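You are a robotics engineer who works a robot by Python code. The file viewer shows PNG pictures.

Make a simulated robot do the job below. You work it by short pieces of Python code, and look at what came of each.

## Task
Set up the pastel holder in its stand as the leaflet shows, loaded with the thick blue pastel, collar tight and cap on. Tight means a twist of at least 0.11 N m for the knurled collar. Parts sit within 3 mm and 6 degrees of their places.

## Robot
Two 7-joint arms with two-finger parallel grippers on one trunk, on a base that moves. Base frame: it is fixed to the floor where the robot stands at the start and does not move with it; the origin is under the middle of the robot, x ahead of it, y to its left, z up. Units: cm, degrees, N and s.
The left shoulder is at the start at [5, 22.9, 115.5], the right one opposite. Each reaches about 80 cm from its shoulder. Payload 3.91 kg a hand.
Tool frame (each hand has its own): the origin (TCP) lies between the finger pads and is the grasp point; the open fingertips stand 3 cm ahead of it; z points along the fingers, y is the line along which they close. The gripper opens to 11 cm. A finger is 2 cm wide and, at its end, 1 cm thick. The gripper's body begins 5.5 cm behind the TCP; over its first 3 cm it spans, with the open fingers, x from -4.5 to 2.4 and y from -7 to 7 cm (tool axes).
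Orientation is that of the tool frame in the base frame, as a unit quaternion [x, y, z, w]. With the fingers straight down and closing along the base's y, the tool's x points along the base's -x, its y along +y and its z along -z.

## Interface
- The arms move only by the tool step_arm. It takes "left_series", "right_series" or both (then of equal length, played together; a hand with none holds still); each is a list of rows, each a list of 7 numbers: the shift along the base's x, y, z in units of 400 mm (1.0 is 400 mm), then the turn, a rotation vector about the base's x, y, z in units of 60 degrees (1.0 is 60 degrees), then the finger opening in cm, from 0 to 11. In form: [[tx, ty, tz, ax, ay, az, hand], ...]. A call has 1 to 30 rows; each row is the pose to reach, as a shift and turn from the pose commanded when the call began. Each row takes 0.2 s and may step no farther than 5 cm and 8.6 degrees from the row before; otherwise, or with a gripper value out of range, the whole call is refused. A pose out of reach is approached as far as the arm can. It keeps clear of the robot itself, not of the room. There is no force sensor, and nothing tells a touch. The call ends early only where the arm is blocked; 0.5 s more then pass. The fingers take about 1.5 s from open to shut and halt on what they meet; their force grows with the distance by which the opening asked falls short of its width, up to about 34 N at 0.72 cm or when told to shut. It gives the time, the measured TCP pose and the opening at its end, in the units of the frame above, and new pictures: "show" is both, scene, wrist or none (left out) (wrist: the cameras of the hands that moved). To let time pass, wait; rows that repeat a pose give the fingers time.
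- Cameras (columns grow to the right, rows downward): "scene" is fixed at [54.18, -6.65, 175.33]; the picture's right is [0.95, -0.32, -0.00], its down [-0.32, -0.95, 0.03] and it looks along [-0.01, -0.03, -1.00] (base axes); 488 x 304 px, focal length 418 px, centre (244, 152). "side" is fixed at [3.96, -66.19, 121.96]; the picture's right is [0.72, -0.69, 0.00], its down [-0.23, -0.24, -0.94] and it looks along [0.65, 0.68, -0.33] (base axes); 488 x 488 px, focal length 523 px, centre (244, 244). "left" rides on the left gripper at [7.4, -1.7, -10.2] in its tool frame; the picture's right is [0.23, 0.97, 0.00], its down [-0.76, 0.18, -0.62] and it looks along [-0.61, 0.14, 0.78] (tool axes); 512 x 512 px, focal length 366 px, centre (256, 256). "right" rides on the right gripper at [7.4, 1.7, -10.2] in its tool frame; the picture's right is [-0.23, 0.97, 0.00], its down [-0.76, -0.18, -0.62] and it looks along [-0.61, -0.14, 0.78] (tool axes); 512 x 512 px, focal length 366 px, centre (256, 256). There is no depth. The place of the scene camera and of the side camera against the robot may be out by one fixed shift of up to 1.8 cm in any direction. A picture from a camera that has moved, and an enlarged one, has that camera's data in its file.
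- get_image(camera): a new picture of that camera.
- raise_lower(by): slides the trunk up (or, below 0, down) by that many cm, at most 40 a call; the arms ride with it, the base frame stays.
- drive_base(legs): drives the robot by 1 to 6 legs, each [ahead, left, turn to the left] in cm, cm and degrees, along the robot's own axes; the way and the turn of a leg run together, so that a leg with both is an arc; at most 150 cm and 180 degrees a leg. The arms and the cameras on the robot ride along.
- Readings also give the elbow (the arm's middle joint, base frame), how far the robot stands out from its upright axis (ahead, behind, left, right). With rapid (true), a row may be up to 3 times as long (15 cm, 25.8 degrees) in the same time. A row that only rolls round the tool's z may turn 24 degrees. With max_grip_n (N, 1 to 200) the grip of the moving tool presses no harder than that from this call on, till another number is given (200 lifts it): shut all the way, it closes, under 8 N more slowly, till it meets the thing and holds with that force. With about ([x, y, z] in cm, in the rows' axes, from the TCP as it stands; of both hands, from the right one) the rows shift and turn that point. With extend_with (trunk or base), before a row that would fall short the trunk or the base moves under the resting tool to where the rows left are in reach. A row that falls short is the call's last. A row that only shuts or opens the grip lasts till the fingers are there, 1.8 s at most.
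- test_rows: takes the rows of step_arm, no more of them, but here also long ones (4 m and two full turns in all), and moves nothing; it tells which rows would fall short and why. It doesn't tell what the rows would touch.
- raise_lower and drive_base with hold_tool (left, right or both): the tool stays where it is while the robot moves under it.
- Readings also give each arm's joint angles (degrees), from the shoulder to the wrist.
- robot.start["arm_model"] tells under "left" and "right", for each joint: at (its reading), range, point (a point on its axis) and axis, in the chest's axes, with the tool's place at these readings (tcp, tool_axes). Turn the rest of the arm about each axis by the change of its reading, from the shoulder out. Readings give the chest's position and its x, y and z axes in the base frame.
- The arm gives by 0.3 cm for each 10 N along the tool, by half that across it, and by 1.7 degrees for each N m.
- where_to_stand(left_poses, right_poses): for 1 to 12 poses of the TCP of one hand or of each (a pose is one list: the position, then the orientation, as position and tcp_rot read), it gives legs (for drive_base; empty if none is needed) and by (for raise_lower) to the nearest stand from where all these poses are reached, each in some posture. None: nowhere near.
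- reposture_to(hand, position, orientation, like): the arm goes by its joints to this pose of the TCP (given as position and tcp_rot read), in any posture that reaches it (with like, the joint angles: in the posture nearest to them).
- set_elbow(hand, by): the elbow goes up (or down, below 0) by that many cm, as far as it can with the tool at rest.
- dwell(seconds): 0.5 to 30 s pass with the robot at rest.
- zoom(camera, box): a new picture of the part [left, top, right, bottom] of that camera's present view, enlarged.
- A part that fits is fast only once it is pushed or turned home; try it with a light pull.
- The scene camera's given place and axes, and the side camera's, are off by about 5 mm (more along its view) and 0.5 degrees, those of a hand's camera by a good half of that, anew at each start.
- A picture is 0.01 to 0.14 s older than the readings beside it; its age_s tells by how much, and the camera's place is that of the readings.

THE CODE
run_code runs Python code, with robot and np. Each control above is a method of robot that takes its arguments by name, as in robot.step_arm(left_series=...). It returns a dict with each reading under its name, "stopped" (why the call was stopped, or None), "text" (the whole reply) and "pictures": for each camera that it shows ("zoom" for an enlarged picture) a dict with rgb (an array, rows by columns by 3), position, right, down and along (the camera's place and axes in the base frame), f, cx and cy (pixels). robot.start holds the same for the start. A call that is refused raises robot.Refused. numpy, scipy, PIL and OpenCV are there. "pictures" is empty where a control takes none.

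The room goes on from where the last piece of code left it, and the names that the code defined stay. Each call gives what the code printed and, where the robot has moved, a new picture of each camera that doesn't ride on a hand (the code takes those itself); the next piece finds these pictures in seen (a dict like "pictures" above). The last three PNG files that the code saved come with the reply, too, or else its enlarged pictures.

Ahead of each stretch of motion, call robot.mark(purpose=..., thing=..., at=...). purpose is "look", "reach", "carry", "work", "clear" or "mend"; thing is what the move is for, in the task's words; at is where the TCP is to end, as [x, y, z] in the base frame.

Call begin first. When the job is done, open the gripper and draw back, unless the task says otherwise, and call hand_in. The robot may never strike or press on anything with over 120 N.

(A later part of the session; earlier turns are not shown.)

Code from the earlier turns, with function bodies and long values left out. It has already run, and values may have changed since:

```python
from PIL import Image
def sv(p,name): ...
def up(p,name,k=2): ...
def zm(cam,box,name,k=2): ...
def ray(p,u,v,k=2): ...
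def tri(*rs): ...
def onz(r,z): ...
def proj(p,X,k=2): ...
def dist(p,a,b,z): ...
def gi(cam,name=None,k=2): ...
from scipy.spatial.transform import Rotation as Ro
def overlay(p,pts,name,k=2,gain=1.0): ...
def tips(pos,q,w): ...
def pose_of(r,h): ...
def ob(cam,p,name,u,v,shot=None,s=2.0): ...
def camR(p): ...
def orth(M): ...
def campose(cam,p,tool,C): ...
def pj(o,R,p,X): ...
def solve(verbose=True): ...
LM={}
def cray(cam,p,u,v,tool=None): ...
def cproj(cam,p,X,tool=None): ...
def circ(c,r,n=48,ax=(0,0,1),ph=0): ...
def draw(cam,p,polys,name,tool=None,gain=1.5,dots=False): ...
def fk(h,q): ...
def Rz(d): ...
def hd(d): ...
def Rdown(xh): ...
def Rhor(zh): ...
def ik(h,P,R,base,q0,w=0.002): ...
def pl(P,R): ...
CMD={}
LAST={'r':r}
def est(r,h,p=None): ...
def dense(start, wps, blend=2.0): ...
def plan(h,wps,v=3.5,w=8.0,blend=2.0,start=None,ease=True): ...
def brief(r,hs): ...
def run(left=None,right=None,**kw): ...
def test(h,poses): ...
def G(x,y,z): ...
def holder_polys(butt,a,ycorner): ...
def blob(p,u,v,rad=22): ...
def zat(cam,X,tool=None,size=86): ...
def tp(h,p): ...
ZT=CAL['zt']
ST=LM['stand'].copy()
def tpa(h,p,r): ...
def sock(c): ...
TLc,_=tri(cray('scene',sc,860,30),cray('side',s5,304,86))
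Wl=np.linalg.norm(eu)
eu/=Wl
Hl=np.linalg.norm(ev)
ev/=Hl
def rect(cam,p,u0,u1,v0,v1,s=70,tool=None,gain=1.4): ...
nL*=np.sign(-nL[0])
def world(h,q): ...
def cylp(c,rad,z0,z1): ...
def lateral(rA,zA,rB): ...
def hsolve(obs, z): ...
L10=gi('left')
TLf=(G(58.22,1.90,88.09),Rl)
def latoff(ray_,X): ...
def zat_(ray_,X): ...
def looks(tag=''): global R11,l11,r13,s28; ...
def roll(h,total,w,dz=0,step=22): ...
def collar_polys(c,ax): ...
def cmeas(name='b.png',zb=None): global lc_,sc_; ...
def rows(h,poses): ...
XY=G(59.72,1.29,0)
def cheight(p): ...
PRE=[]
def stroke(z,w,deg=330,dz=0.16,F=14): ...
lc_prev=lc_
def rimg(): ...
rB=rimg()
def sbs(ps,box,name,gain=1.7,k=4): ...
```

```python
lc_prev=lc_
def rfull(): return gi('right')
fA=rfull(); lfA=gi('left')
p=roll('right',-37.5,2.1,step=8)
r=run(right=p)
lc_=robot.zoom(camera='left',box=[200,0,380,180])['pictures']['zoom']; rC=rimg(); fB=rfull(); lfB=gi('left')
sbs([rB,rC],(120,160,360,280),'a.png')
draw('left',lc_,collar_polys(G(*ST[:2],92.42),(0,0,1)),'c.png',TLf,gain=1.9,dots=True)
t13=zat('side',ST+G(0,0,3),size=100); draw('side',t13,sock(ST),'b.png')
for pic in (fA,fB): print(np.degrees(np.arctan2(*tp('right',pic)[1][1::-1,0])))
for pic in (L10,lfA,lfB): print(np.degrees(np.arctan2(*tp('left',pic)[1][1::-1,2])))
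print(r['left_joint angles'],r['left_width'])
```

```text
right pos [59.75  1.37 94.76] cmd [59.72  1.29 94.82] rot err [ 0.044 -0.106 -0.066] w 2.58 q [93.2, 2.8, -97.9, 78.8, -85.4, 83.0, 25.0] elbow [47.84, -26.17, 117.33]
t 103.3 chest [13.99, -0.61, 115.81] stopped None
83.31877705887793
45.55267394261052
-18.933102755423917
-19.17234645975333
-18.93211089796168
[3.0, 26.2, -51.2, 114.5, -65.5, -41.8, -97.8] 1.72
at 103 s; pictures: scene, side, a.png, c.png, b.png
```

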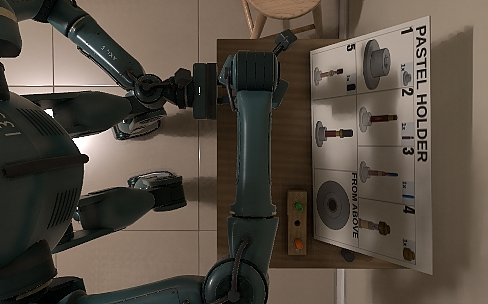

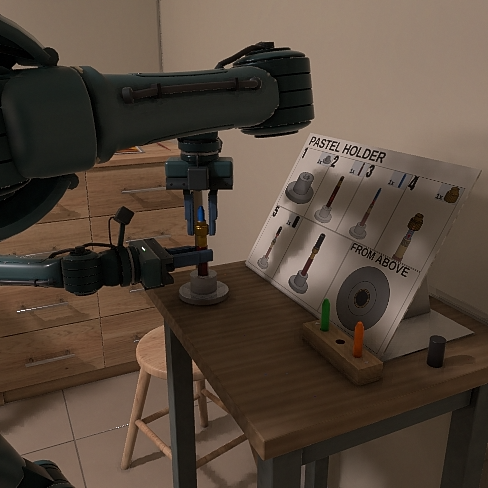

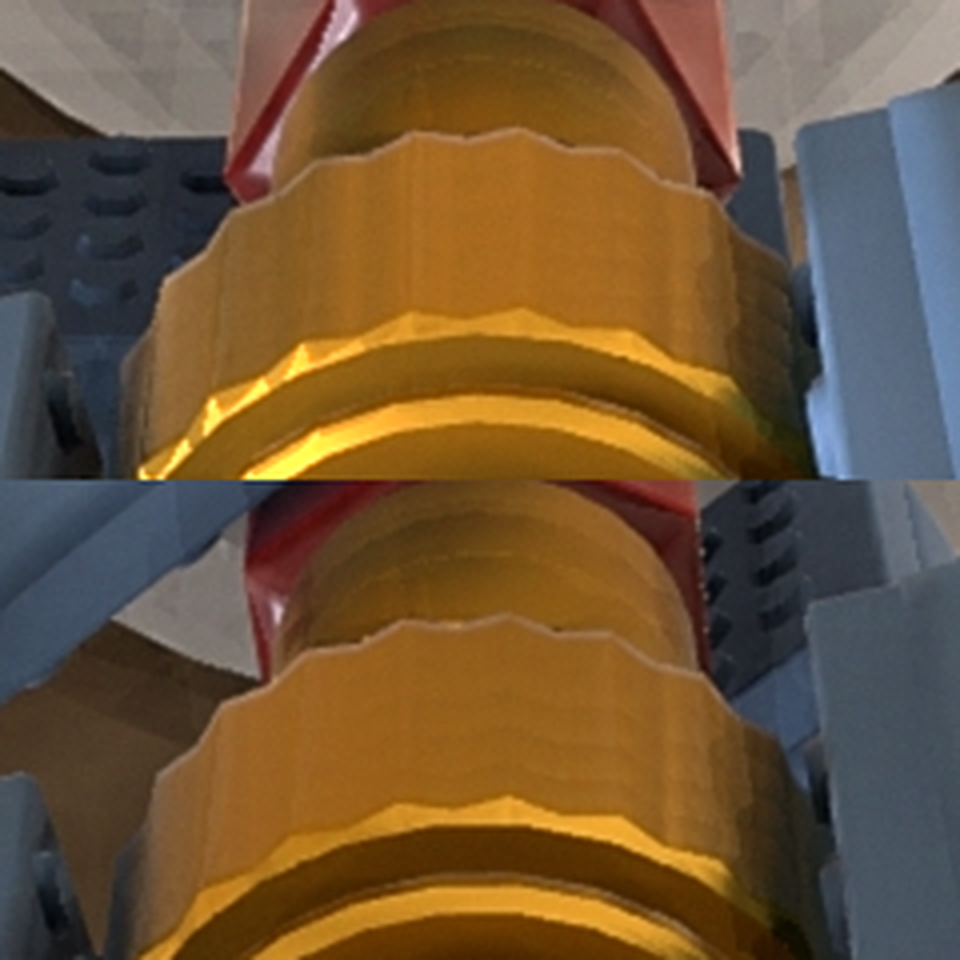

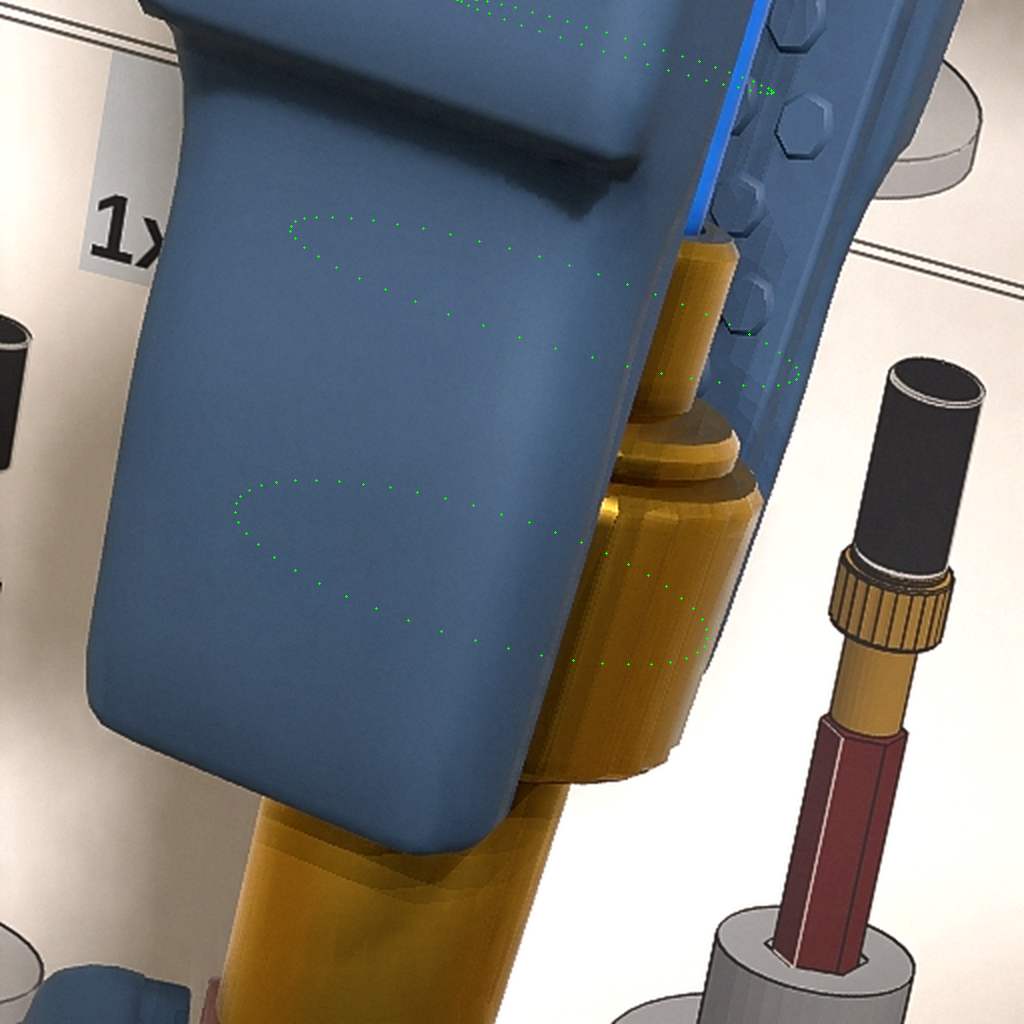

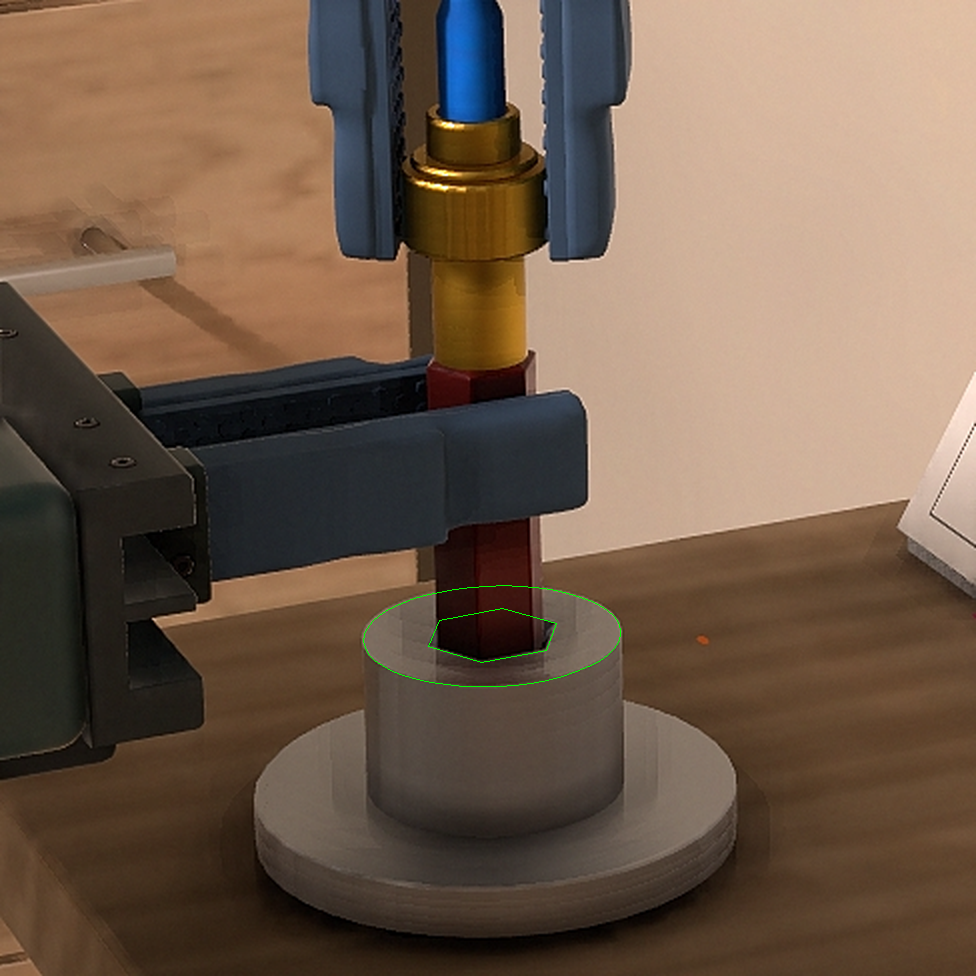

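```python
ims=[x[0] for x in PRE]+[lc_]
sbs(ims,(335,160,405,400),'a.png',k=3)
def shoulder(p):
    # row of the dark gap under the cap seat, along a line parallel to the collar's axis
    from scipy.ndimage import map_coordinates
    a=np.asarray(p['rgb']).astype(float); zs=np.arange(93.0,94.3,0.002); out=[]
    for ang in (-92,-88,-84):
        pts=np.array([cproj('left',p,G(*ST[:2],z)+1.12*hd(ang-18.7),TLf) for z in zs])/2-.5
        pr=map_coordinates(a[...,0],[pts[:,1],pts[:,0]],order=1); out.append(pr)
    return zs,np.mean(out,0)
from scipy.ndimage import gaussian_filter1d
prof=[shoulder(p) for p in ims]
for (zs,a),(_,b) in zip(prof[:-1],prof[1:]):
    ga,gb=np.gradient(gaussian_filter1d(a,3)),np.gradient(gaussian_filter1d(b,3))
    cs=[np.dot(ga[k:],gb[:len(ga)-k]) for k in range(120)]; print(np.argmax(cs)*0.002)
```

```text
0.134
0.132
0.146
0.044
at 103 s; pictures: a.png
```

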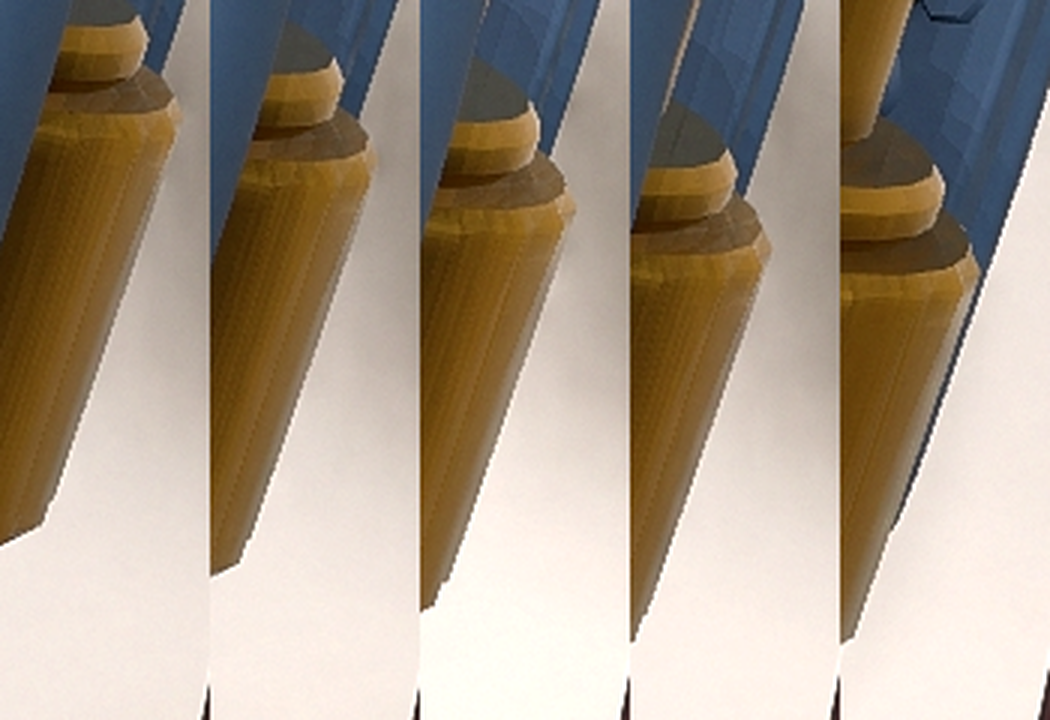

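```python
lc_prev=lc_
p=roll('right',-37.5,2.1,step=10)
r=run(right=p)
lc_=robot.zoom(camera='left',box=[200,0,380,180])['pictures']['zoom']; rD=rimg(); fC=rfull(); lfC=gi('left')
sbs([rC,rD],(120,160,360,280),'a.png')
sbs([lc_prev,lc_],(270,180,400,410),'b.png')
draw('left',lc_,[],'c.png',TLf,gain=1.9,dots=True)
print(np.degrees(np.arctan2(*tp('right',fC)[1][1::-1,0])),np.degrees(np.arctan2(*tp('left',lfC)[1][1::-1,2])))
```

```text
right pos [59.71  1.34 94.77] cmd [59.72  1.29 94.82] rot err [-0.106 -0.122 -0.09 ] w 2.62 q [93.7, 2.7, -98.7, 78.8, -84.7, 82.4, 62.5] elbow [47.81, -26.21, 117.87]
t 104.8 chest [14.08, -0.63, 115.94] stopped None
8.001928130165462 -19.015124313297157
at 105 s; pictures: scene, side, a.png, b.png, c.png
```

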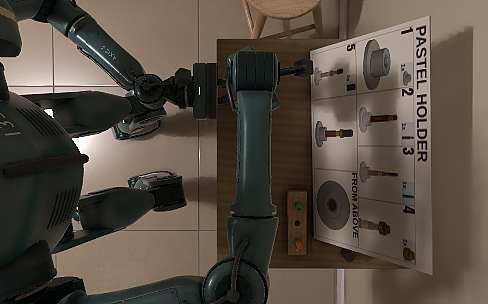

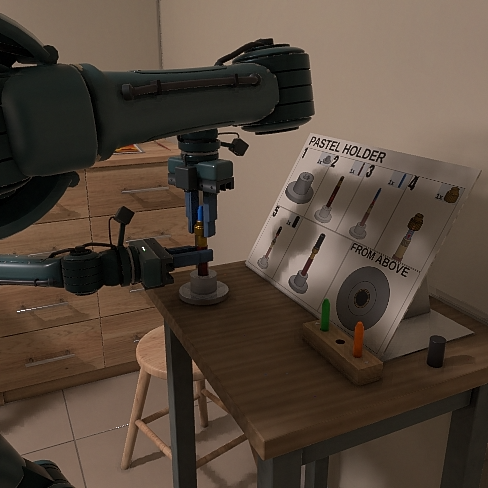

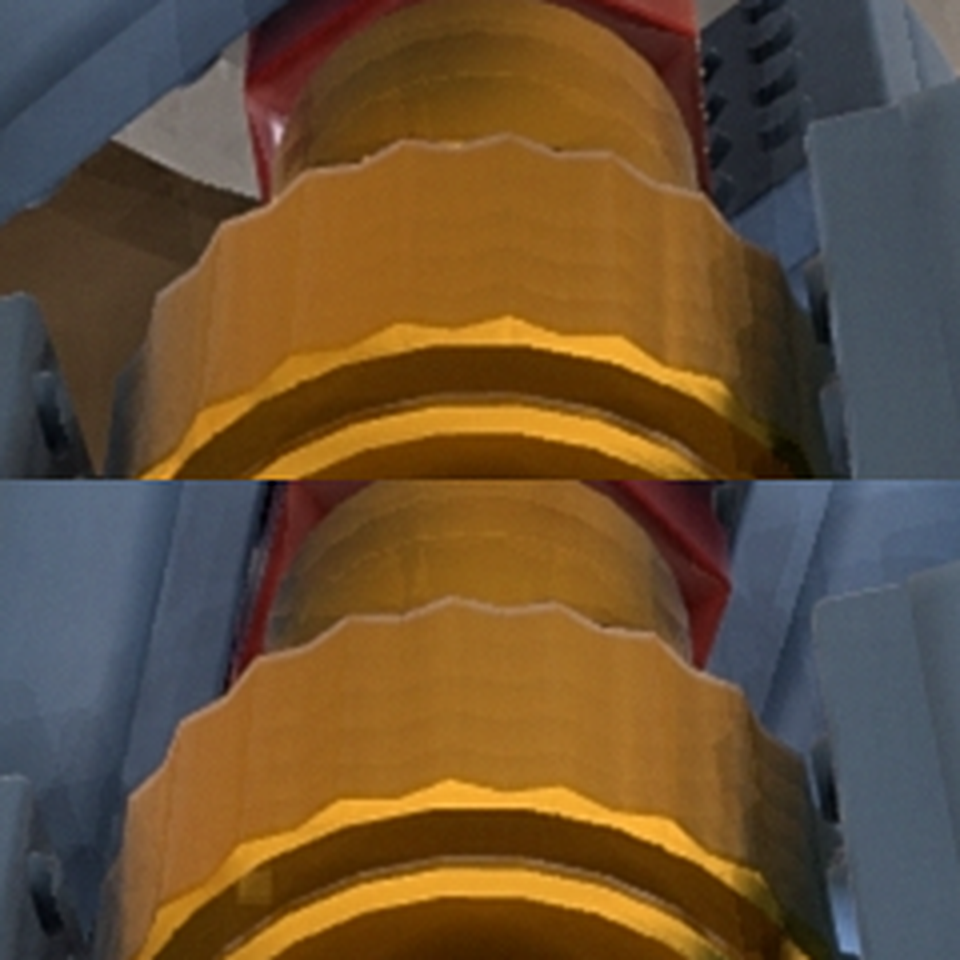

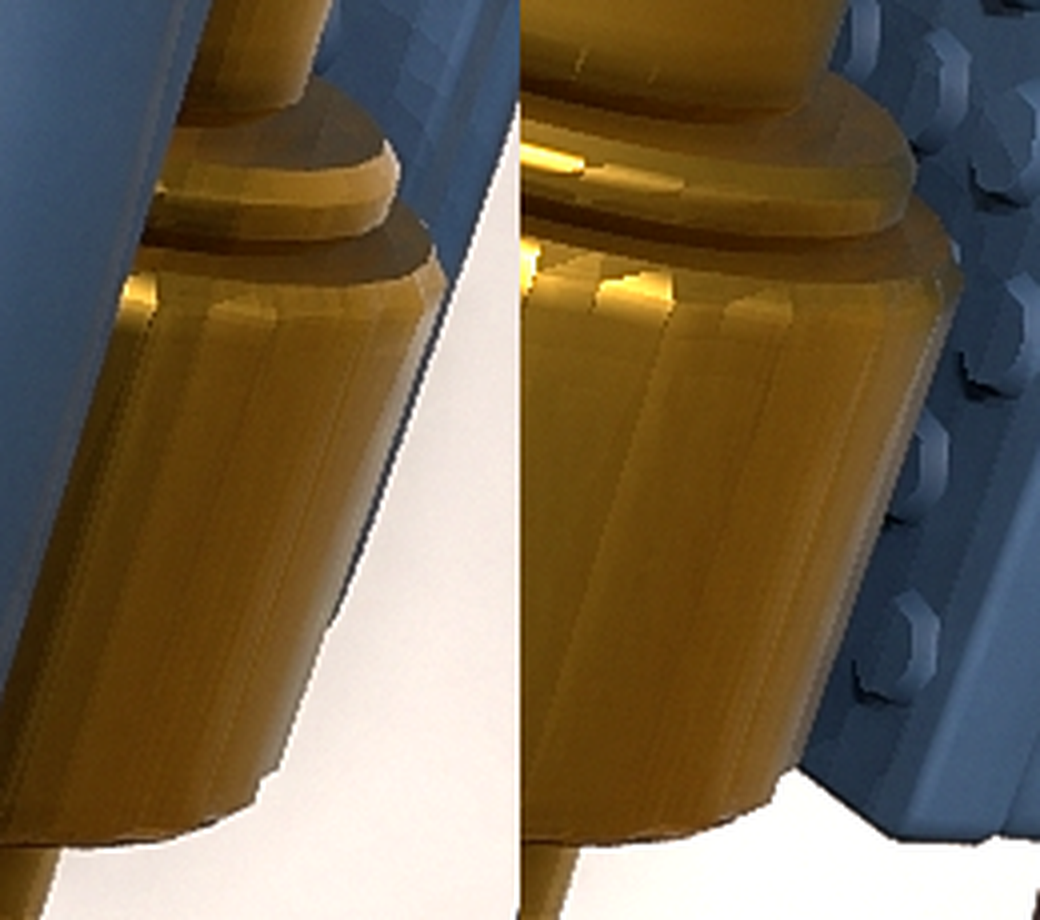

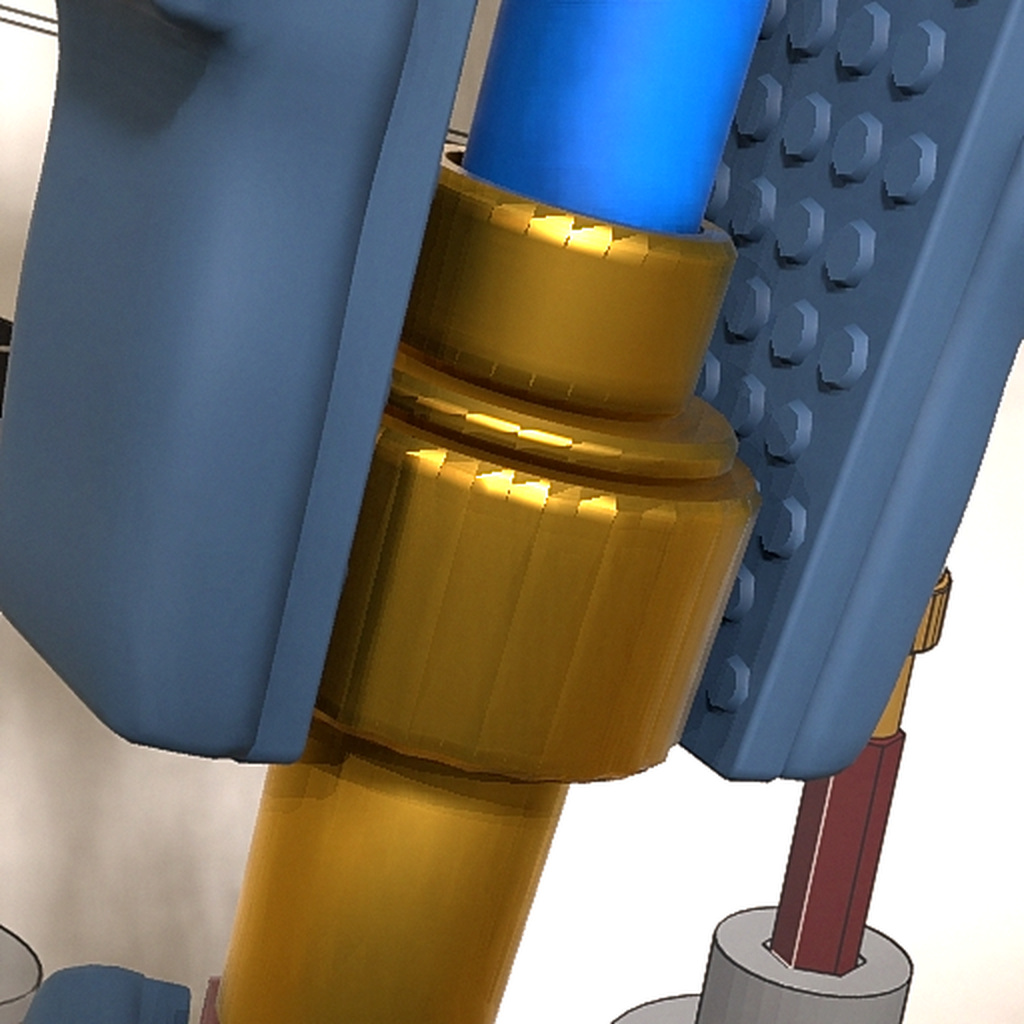

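```python
lc_prev=lc_
P,R,_=CMD['right']
p=[(P,R,2.1)]+roll('right',-22.5,2.1,step=8)
r=run(right=p,max_grip_n=20)
lc_=robot.zoom(camera='left',box=[200,0,380,180])['pictures']['zoom']; rE=rimg(); fD=rfull(); lfD=gi('left')
sbs([rD,rE],(120,160,360,280),'a.png')
sbs([lc_prev,lc_],(200,180,380,410),'b.png',k=3)
t13=zat('side',ST+G(0,0,3),size=100); draw('side',t13,sock(ST),'c.png')
print(np.degrees(np.arctan2(*tp('right',fD)[1][1::-1,0])),np.degrees(np.arctan2(*tp('left',lfD)[1][1::-1,2])))
```

```text
right pos [59.72  1.36 94.77] cmd [59.72  1.29 94.82] rot err [0.    0.    0.364] w 2.5 q [95.4, 2.3, -100.9, 78.6, -82.5, 80.8, 84.3] elbow [47.85, -25.61, 118.4]
t 106.3 chest [14.02, -0.6, 115.81] stopped None
-14.079548971510532 -19.313152459426874
at 106 s; pictures: scene, side, a.png, b.png, c.png
```

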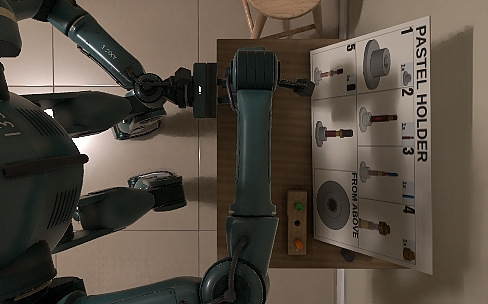

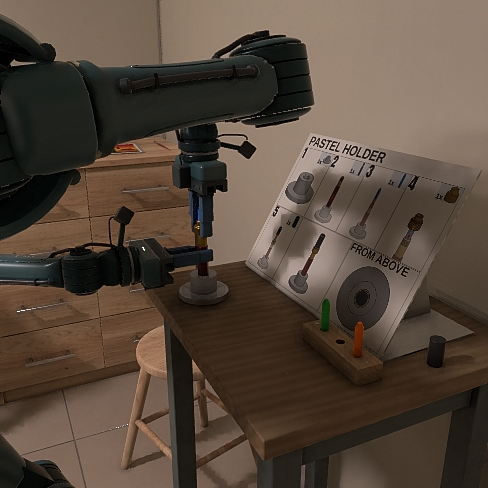

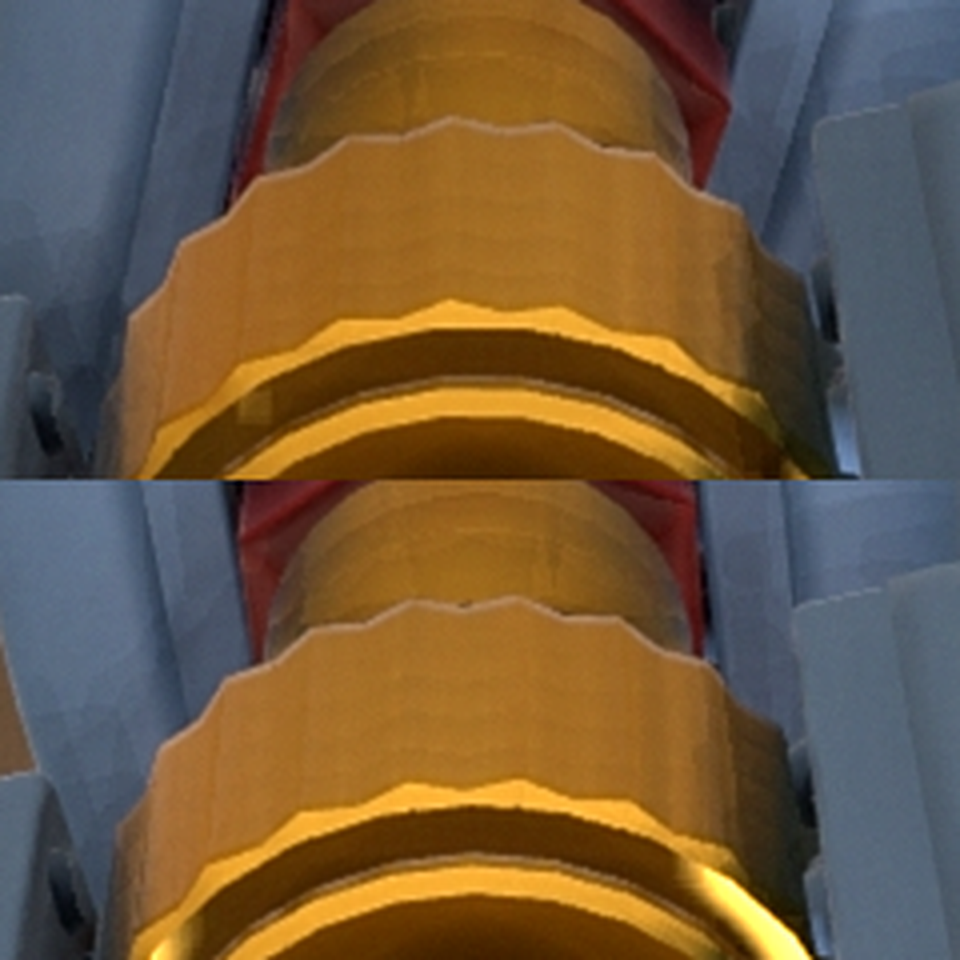

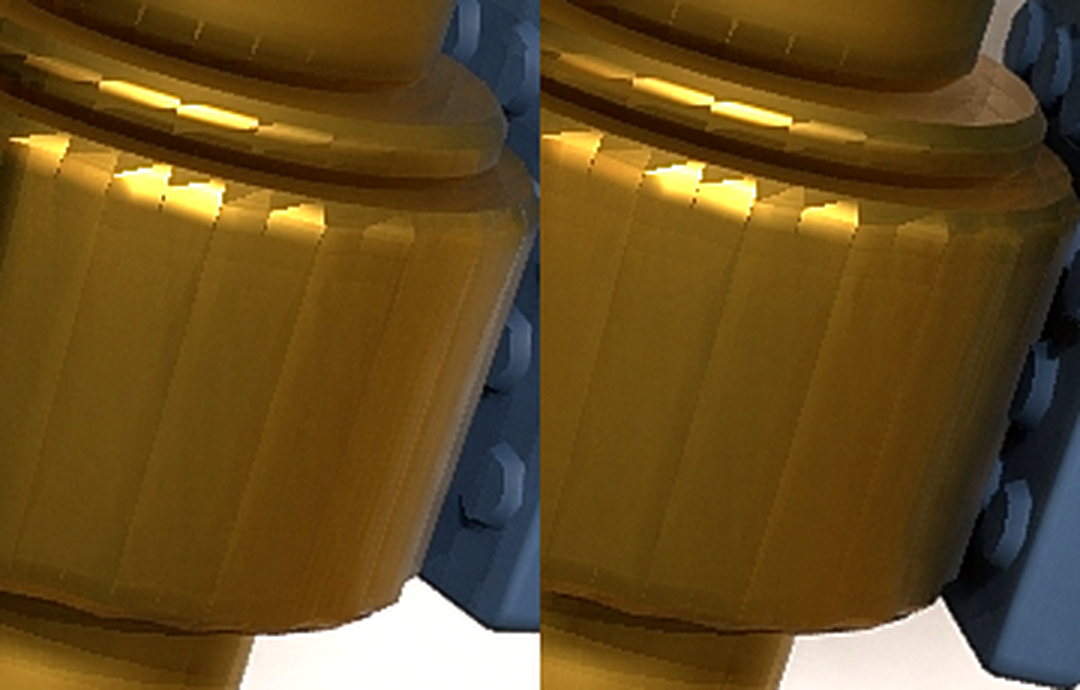

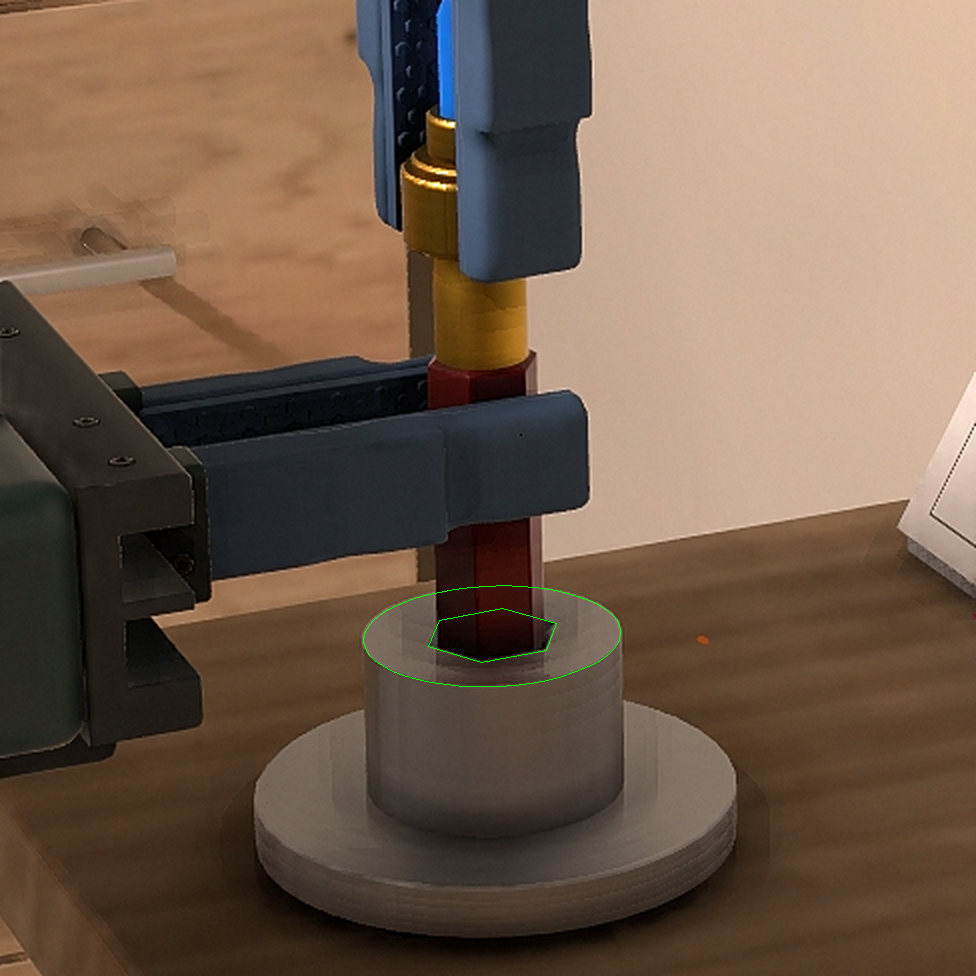

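```python
CAP=LM['cap'].copy(); print(CAP,CMD['right'][0],np.degrees(np.arctan2(CMD['right'][1][1,0],CMD['right'][1][0,0])))
def Rlean(xh,th):  # tool x toward heading xh; the hand's body leans that way by th
    t=np.radians(th); z=-np.sin(t)*hd(xh)-np.cos(t)*G(0,0,1); x=np.cos(t)*hd(xh)-np.sin(t)*G(0,0,1)
    return np.array([x,np.cross(z,x),z]).T
def handpts(w):
    pts=[G(x,s*y,z) for x in(-1,1) for s in(1,-1) for y in(w/2,w/2+1.7) for z in np.arange(-5.5,3.1,0.85)]
    pts+=[G(x,y,z) for x in(-4.5,-1,2.4) for y in np.arange(-7,7.1,1) for z in np.arange(-13,-5.4,1.5)]
    pts+=[G(5.2*np.cos(a),5.2*np.sin(a),z) for a in np.linspace(0,6.28,20) for z in np.arange(-25,-12.9,2)]
    pts+=[G(7.4+a,1.7+b,-10.2+c) for a in(-2.5,2.5) for b in(-2.5,2.5) for c in(-2.5,2.5)]
    return np.array(pts)
def leafgap(P,R,w):
    X=P+handpts(w)@R.T-TLc; u=X@eu; v=X@ev; n=X@nL
    return np.sqrt((u-np.clip(u,0,Wl))**2+(v-np.clip(v,0,Hl))**2+(n-np.clip(n,-.6,0))**2).min()
def gap_to(P,R,w,c,ztop,rad):
    X=P+handpts(w)@R.T; return np.hypot(np.clip(np.linalg.norm(X[:,:2]-c[:2],axis=1)-rad,0,None),np.clip(X[:,2]-ztop,0,None)).min()
TH=24; XH=252.6; RK=Rlean(XH,TH); GZ=1.6
gk=G(CAP[0],CAP[1],ZT+2.6)-GZ*RK[:,2]; prek=gk-6.0*RK[:,2]
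P,R,_=CMD['right']; WO=4.0
wps=[(P+G(0,0,7.2),R,WO),(G(59.5,-18,102),Rlean(300,10),WO),(G(62.0,-39,98),Rlean(262,22),WO),(prek-3*RK[:,2],RK,WO),(prek,RK,WO)]
pK=plan('right',wps,v=3.6,w=8,blend=2.0,start=[P,R,WO])
for Pq,Rq,w in pK+[(gk,RK,WO)]: print(Pq,'leaflet',round(leafgap(Pq,Rq,w),1),'holder',round(gap_to(Pq,Rq,w,ST,96.9,.6),1),'orange',round(gap_to(Pq,Rq,w,LM['orange'],87.6,.6),1))
test('right',pK+[(gk,RK,WO)])
q=np.array(LAST['r']['right_joint angles']); base=(14.0,-0.6,-5.0,115.8)
q,e,el=ik('right',gk,RK,base,np.array([85,50,-100,70,-85,80,110.])); print(q,e,el)
for xh in(-40,-60,-80):
    Rq=Rlean(xh,TH); print(xh,ik('right',G(*ST[:2],98)-GZ*Rq[:,2],Rq,base,np.array([95,5,-100,80,-85,80,120.])))
```

```text
[ 68.801 -39.136  83.826] [59.72  1.29 94.82] -14.500000000000043
[59.72   1.29  96.548] leaflet 14.9 holder 1.5 orange 29.6
[ 59.72    1.29  100.005] leaflet 16.7 holder 1.5 orange 30.8
[ 59.696  -0.853 102.018] leaflet 17.1 holder 2.2 orange 29.5
[ 59.659  -4.038 102.014] leaflet 16.0 holder 2.4 orange 26.7
[ 59.623  -7.222 102.011] leaflet 15.1 holder 4.8 orange 24.0
[ 59.587 -10.407 102.008] leaflet 14.3 holder 7.9 orange 21.5
[ 59.55  -13.592 102.005] leaflet 13.7 holder 11.2 orange 19.2
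[ 59.525 -16.797 101.985] leaflet 13.2 holder 14.6 orange 17.1
[ 59.763 -20.207 101.58 ] leaflet 12.4 holder 18.2 orange 14.7
[ 60.164 -23.58  100.937] leaflet 10.9 holder 21.7 orange 12.4
[ 60.566 -26.952 100.295] leaflet 9.3 holder 25.4 orange 10.4
[ 60.967 -30.325  99.652] leaflet 7.6 holder 29.1 orange 8.9
[ 61.369 -33.698  99.01 ] leaflet 6.0 holder 32.6 orange 8.3
[ 61.771 -37.071  98.367] leaflet 5.1 holder 35.5 orange 8.4
[ 63.05  -39.798  96.877] leaflet 4.1 holder 37.9 orange 8.0
[ 65.136 -41.418  94.646] leaflet 4.4 holder 38.9 orange 7.7
[ 67.136 -42.787  92.225] leaflet 5.4 holder 39.8 orange 8.6
[ 67.751 -42.488  90.311] leaflet 4.8 holder 39.4 orange 8.4
[ 67.877 -42.085  89.364] leaflet 4.4 holder 39.0 orange 8.2
[ 68.607 -39.757  83.883] leaflet 2.2 holder 36.7 orange 5.3
every row is in reach
[ 72.788  45.439 -87.148  52.708 -69.66   68.456 102.196] 0.0005559278613519401 [ 37.267 -46.393 109.043]
-40 (array([ 94.056,   5.776, -94.67 ,  66.659, -60.656,  85.612,  94.2  ]), np.float64(0.0014546338871226504), array([ 47.749, -27.684, 117.84 ]))
-60 (array([ 92.936,  11.648, -92.444,  76.405, -65.536,  77.339, 117.081]), np.float64(0.00034136911666288395), array([ 47.226, -30.816, 117.297]))
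-80 (array([ 96.919,  15.725, -97.49 ,  85.52 , -67.734,  65.914, 140.166]), np.float64(0.0016767008707135414), array([ 46.494, -32.951, 119.207]))
at 106 s; pictures: scene, side
```

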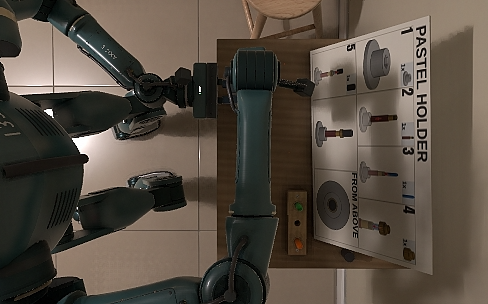

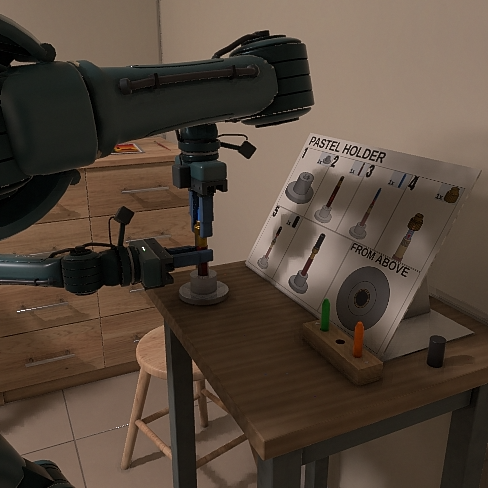

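```python
P,R,_=CMD['right']
robot.mark(purpose='clear',thing='knurled collar',at=list(map(float,P)))
r=run(right=[(P,R,WO)])
assert r['right_width']>3.7
wps[0]=(P+G(0,0,8.2),R,WO); wps[1]=(G(59.5,-18,102.5),Rlean(300,10),WO)
pK=plan('right',wps,v=3.6,w=8,blend=1.8)
print(min(leafgap(*x) for x in pK),[x[0] for x in pK[:4]])
robot.mark(purpose='reach',thing='cap',at=list(map(float,gk)))
r=run(right=pK)
R12=gi('right'); T=tpa('right',R12,r); print(tp('right',R12)[0])
r15=zm('right',[150,60,370,280],'a.png'); draw('right',r15,cylp(CAP,1.1,ZT,CAP[2])+[[LM['spK']]],'a.png',T,dots=True,gain=2)
s30=zat('side',CAP+G(0,0,2),size=110); draw('side',s30,cylp(CAP,1.1,ZT,CAP[2])+[[X] for X in tips(T[0],Ro.from_matrix(T[1]).as_quat(),WO+.14)],'b.png',dots=True,gain=2)
lF=zm('left',[200,0,380,180],'c.png'); draw('left',lF,collar_polys(G(*ST[:2],91.8),(0,0,1)),'c.png',TLf,gain=1.6,dots=True)
```

```text
right pos [59.72  1.37 94.78] cmd [59.72  1.29 94.82] rot err [-0.099  0.128 -0.091] w 3.96 q [95.5, 2.3, -100.9, 78.7, -82.5, 80.8, 84.8] elbow [47.85, -25.61, 118.4]
t 106.8 chest [14.03, -0.6, 115.81] stopped None
4.152336978973581 [array([59.72 ,  1.29 , 96.584]), array([ 59.72 ,   1.29 , 100.112]), array([ 59.705,  -0.032, 102.939]), array([ 59.668,  -3.282, 102.897])]
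right pos [ 67.93 -42.1   89.3 ] cmd [ 67.877 -42.085  89.364] rot err [-0.125  0.116  0.125] w 3.96 q [82.6, 49.5, -96.2, 55.5, -63.3, 71.4, 101.7] elbow [36.18, -48.1, 113.08]
t 111.1 chest [13.91, -0.52, 116.08] stopped None
[ 67.824 -42.237  89.473]
at 111 s; pictures: scene, side, a.png, b.png, c.png
```

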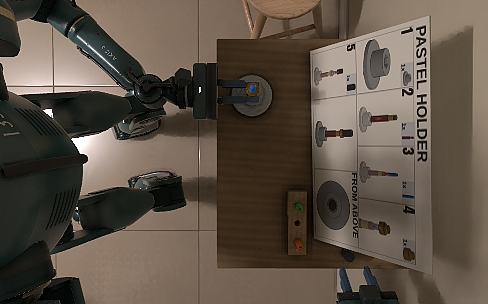

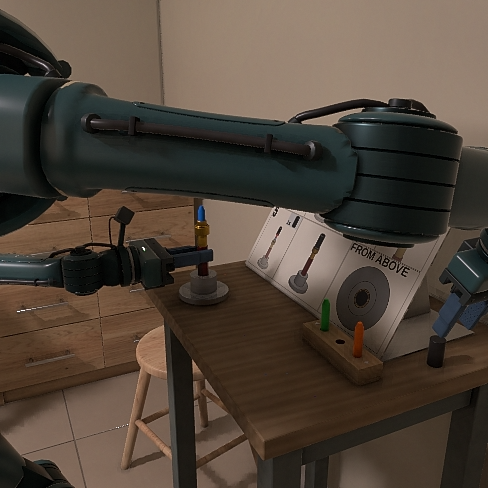

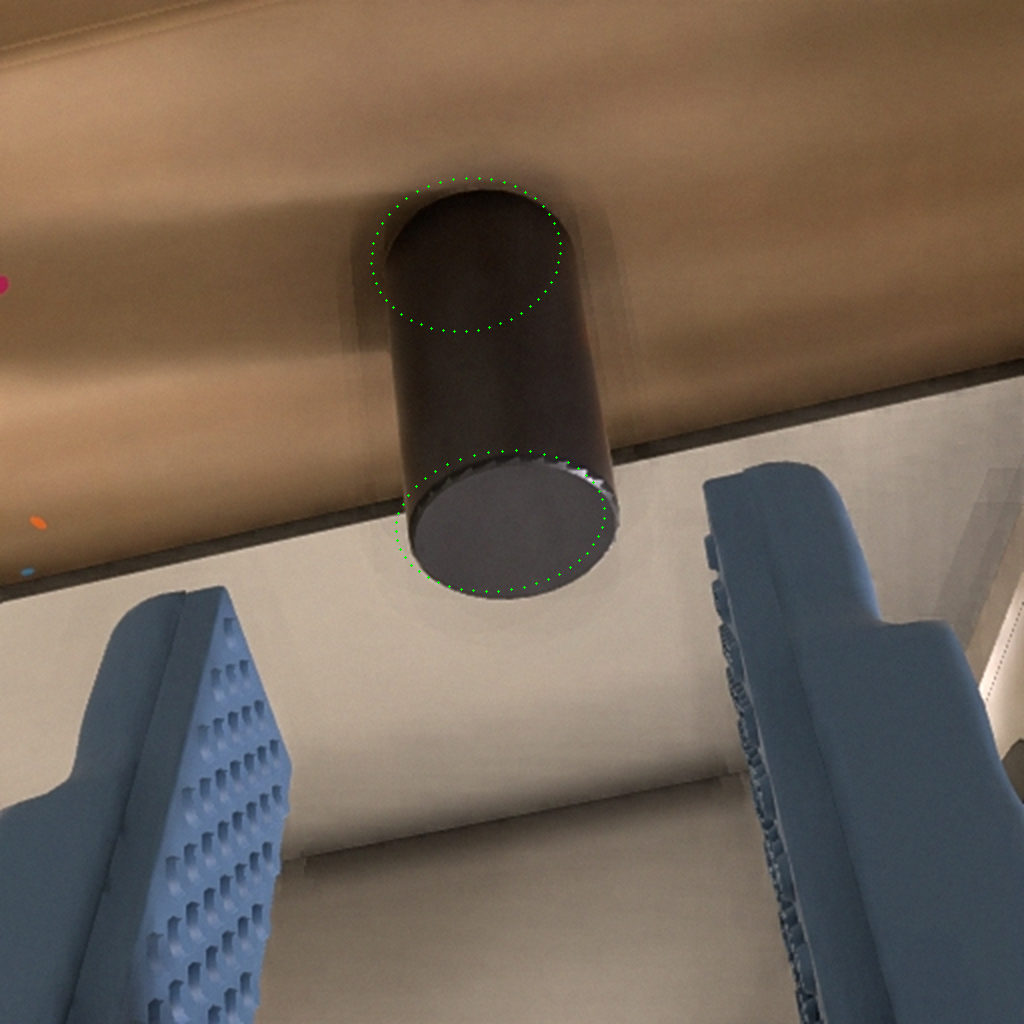

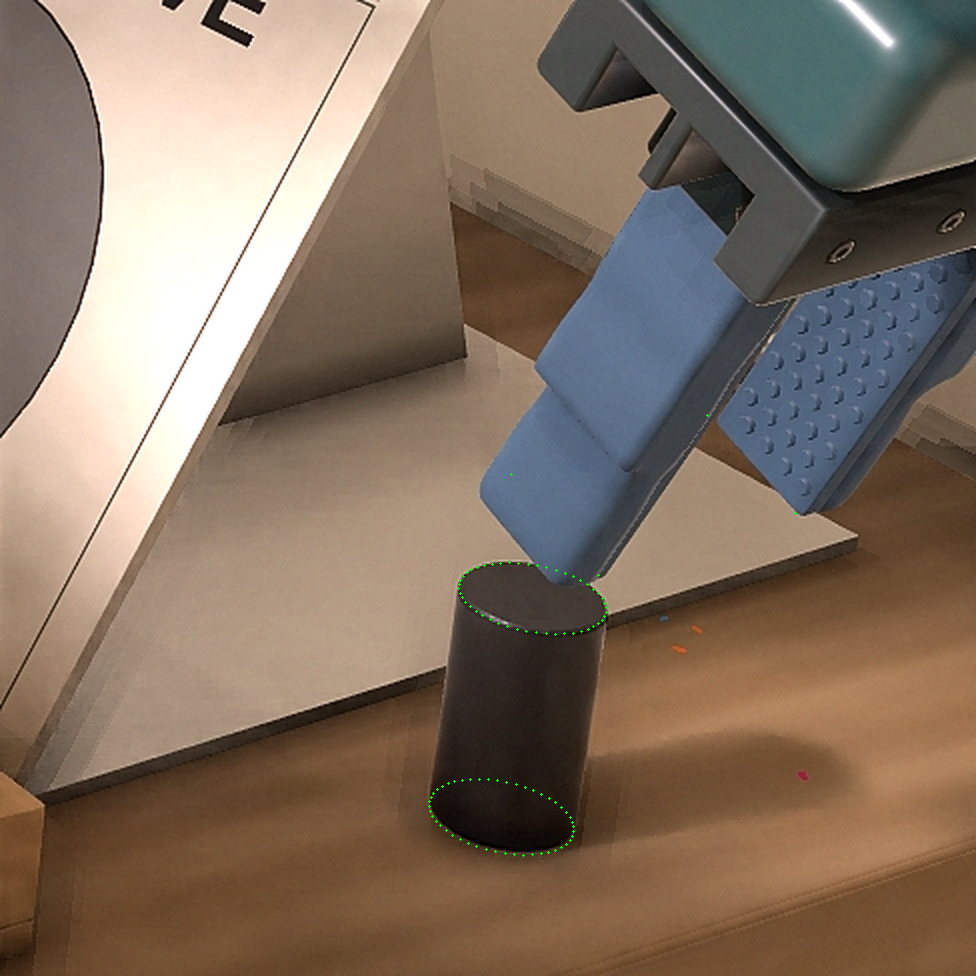

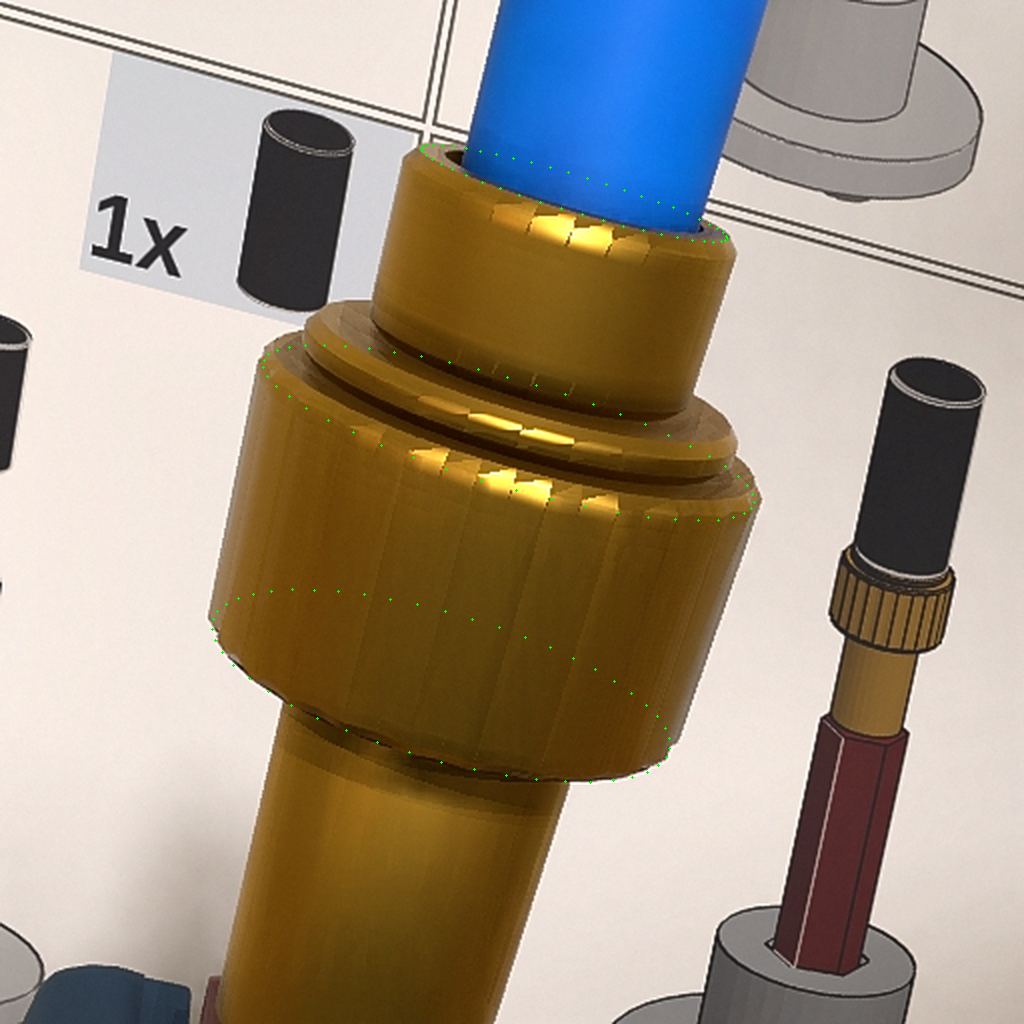

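```python
cm=onz(cray('right',r15,514,528,T),CAP[2])-T[0]+CMD['right'][0]; print(cm)
gk=G(cm[0],cm[1],ZT+2.6)-GZ*RK[:,2]; print(gk,leafgap(gk,RK,WO))
r=run(right=plan('right',[(gk,RK,WO)],v=1.8),max_grip_n=16)
R13=gi('right'); T=tpa('right',R13,r); print(tp('right',R13)[0])
UP=RK.T@G(0,0,1); CG=G(0,0,GZ)   # cap axis and grasp point in the tool frame
def cap_polys(T): return [circ(T[0]+T[1]@(CG+UP*s),1.1,ax=T[1]@UP) for s in(-2.6,1.4)]
r16=zm('right',[150,110,370,330],'a.png'); draw('right',r16,cap_polys(T),'a.png',T,dots=True,gain=2)
s31=zat('side',CAP+G(0,0,2),size=110); draw('side',s31,[],'b.png',gain=2)
```

```text
[ 68.709 -38.928  83.803]
[ 68.514 -39.549  83.883] 2.0780175608815625
right pos [ 68.66 -39.58  83.8 ] cmd [ 68.514 -39.549  83.883] rot err [-0.125  0.116  0.125] w 3.96 q [76.7, 44.9, -96.3, 52.4, -63.3, 65.5, 100.9] elbow [37.83, -46.11, 110.46]
t 112.6 chest [13.91, -0.53, 116.08] stopped None
[ 68.547 -39.535  83.983]
at 113 s; pictures: scene, side, a.png, b.png
```

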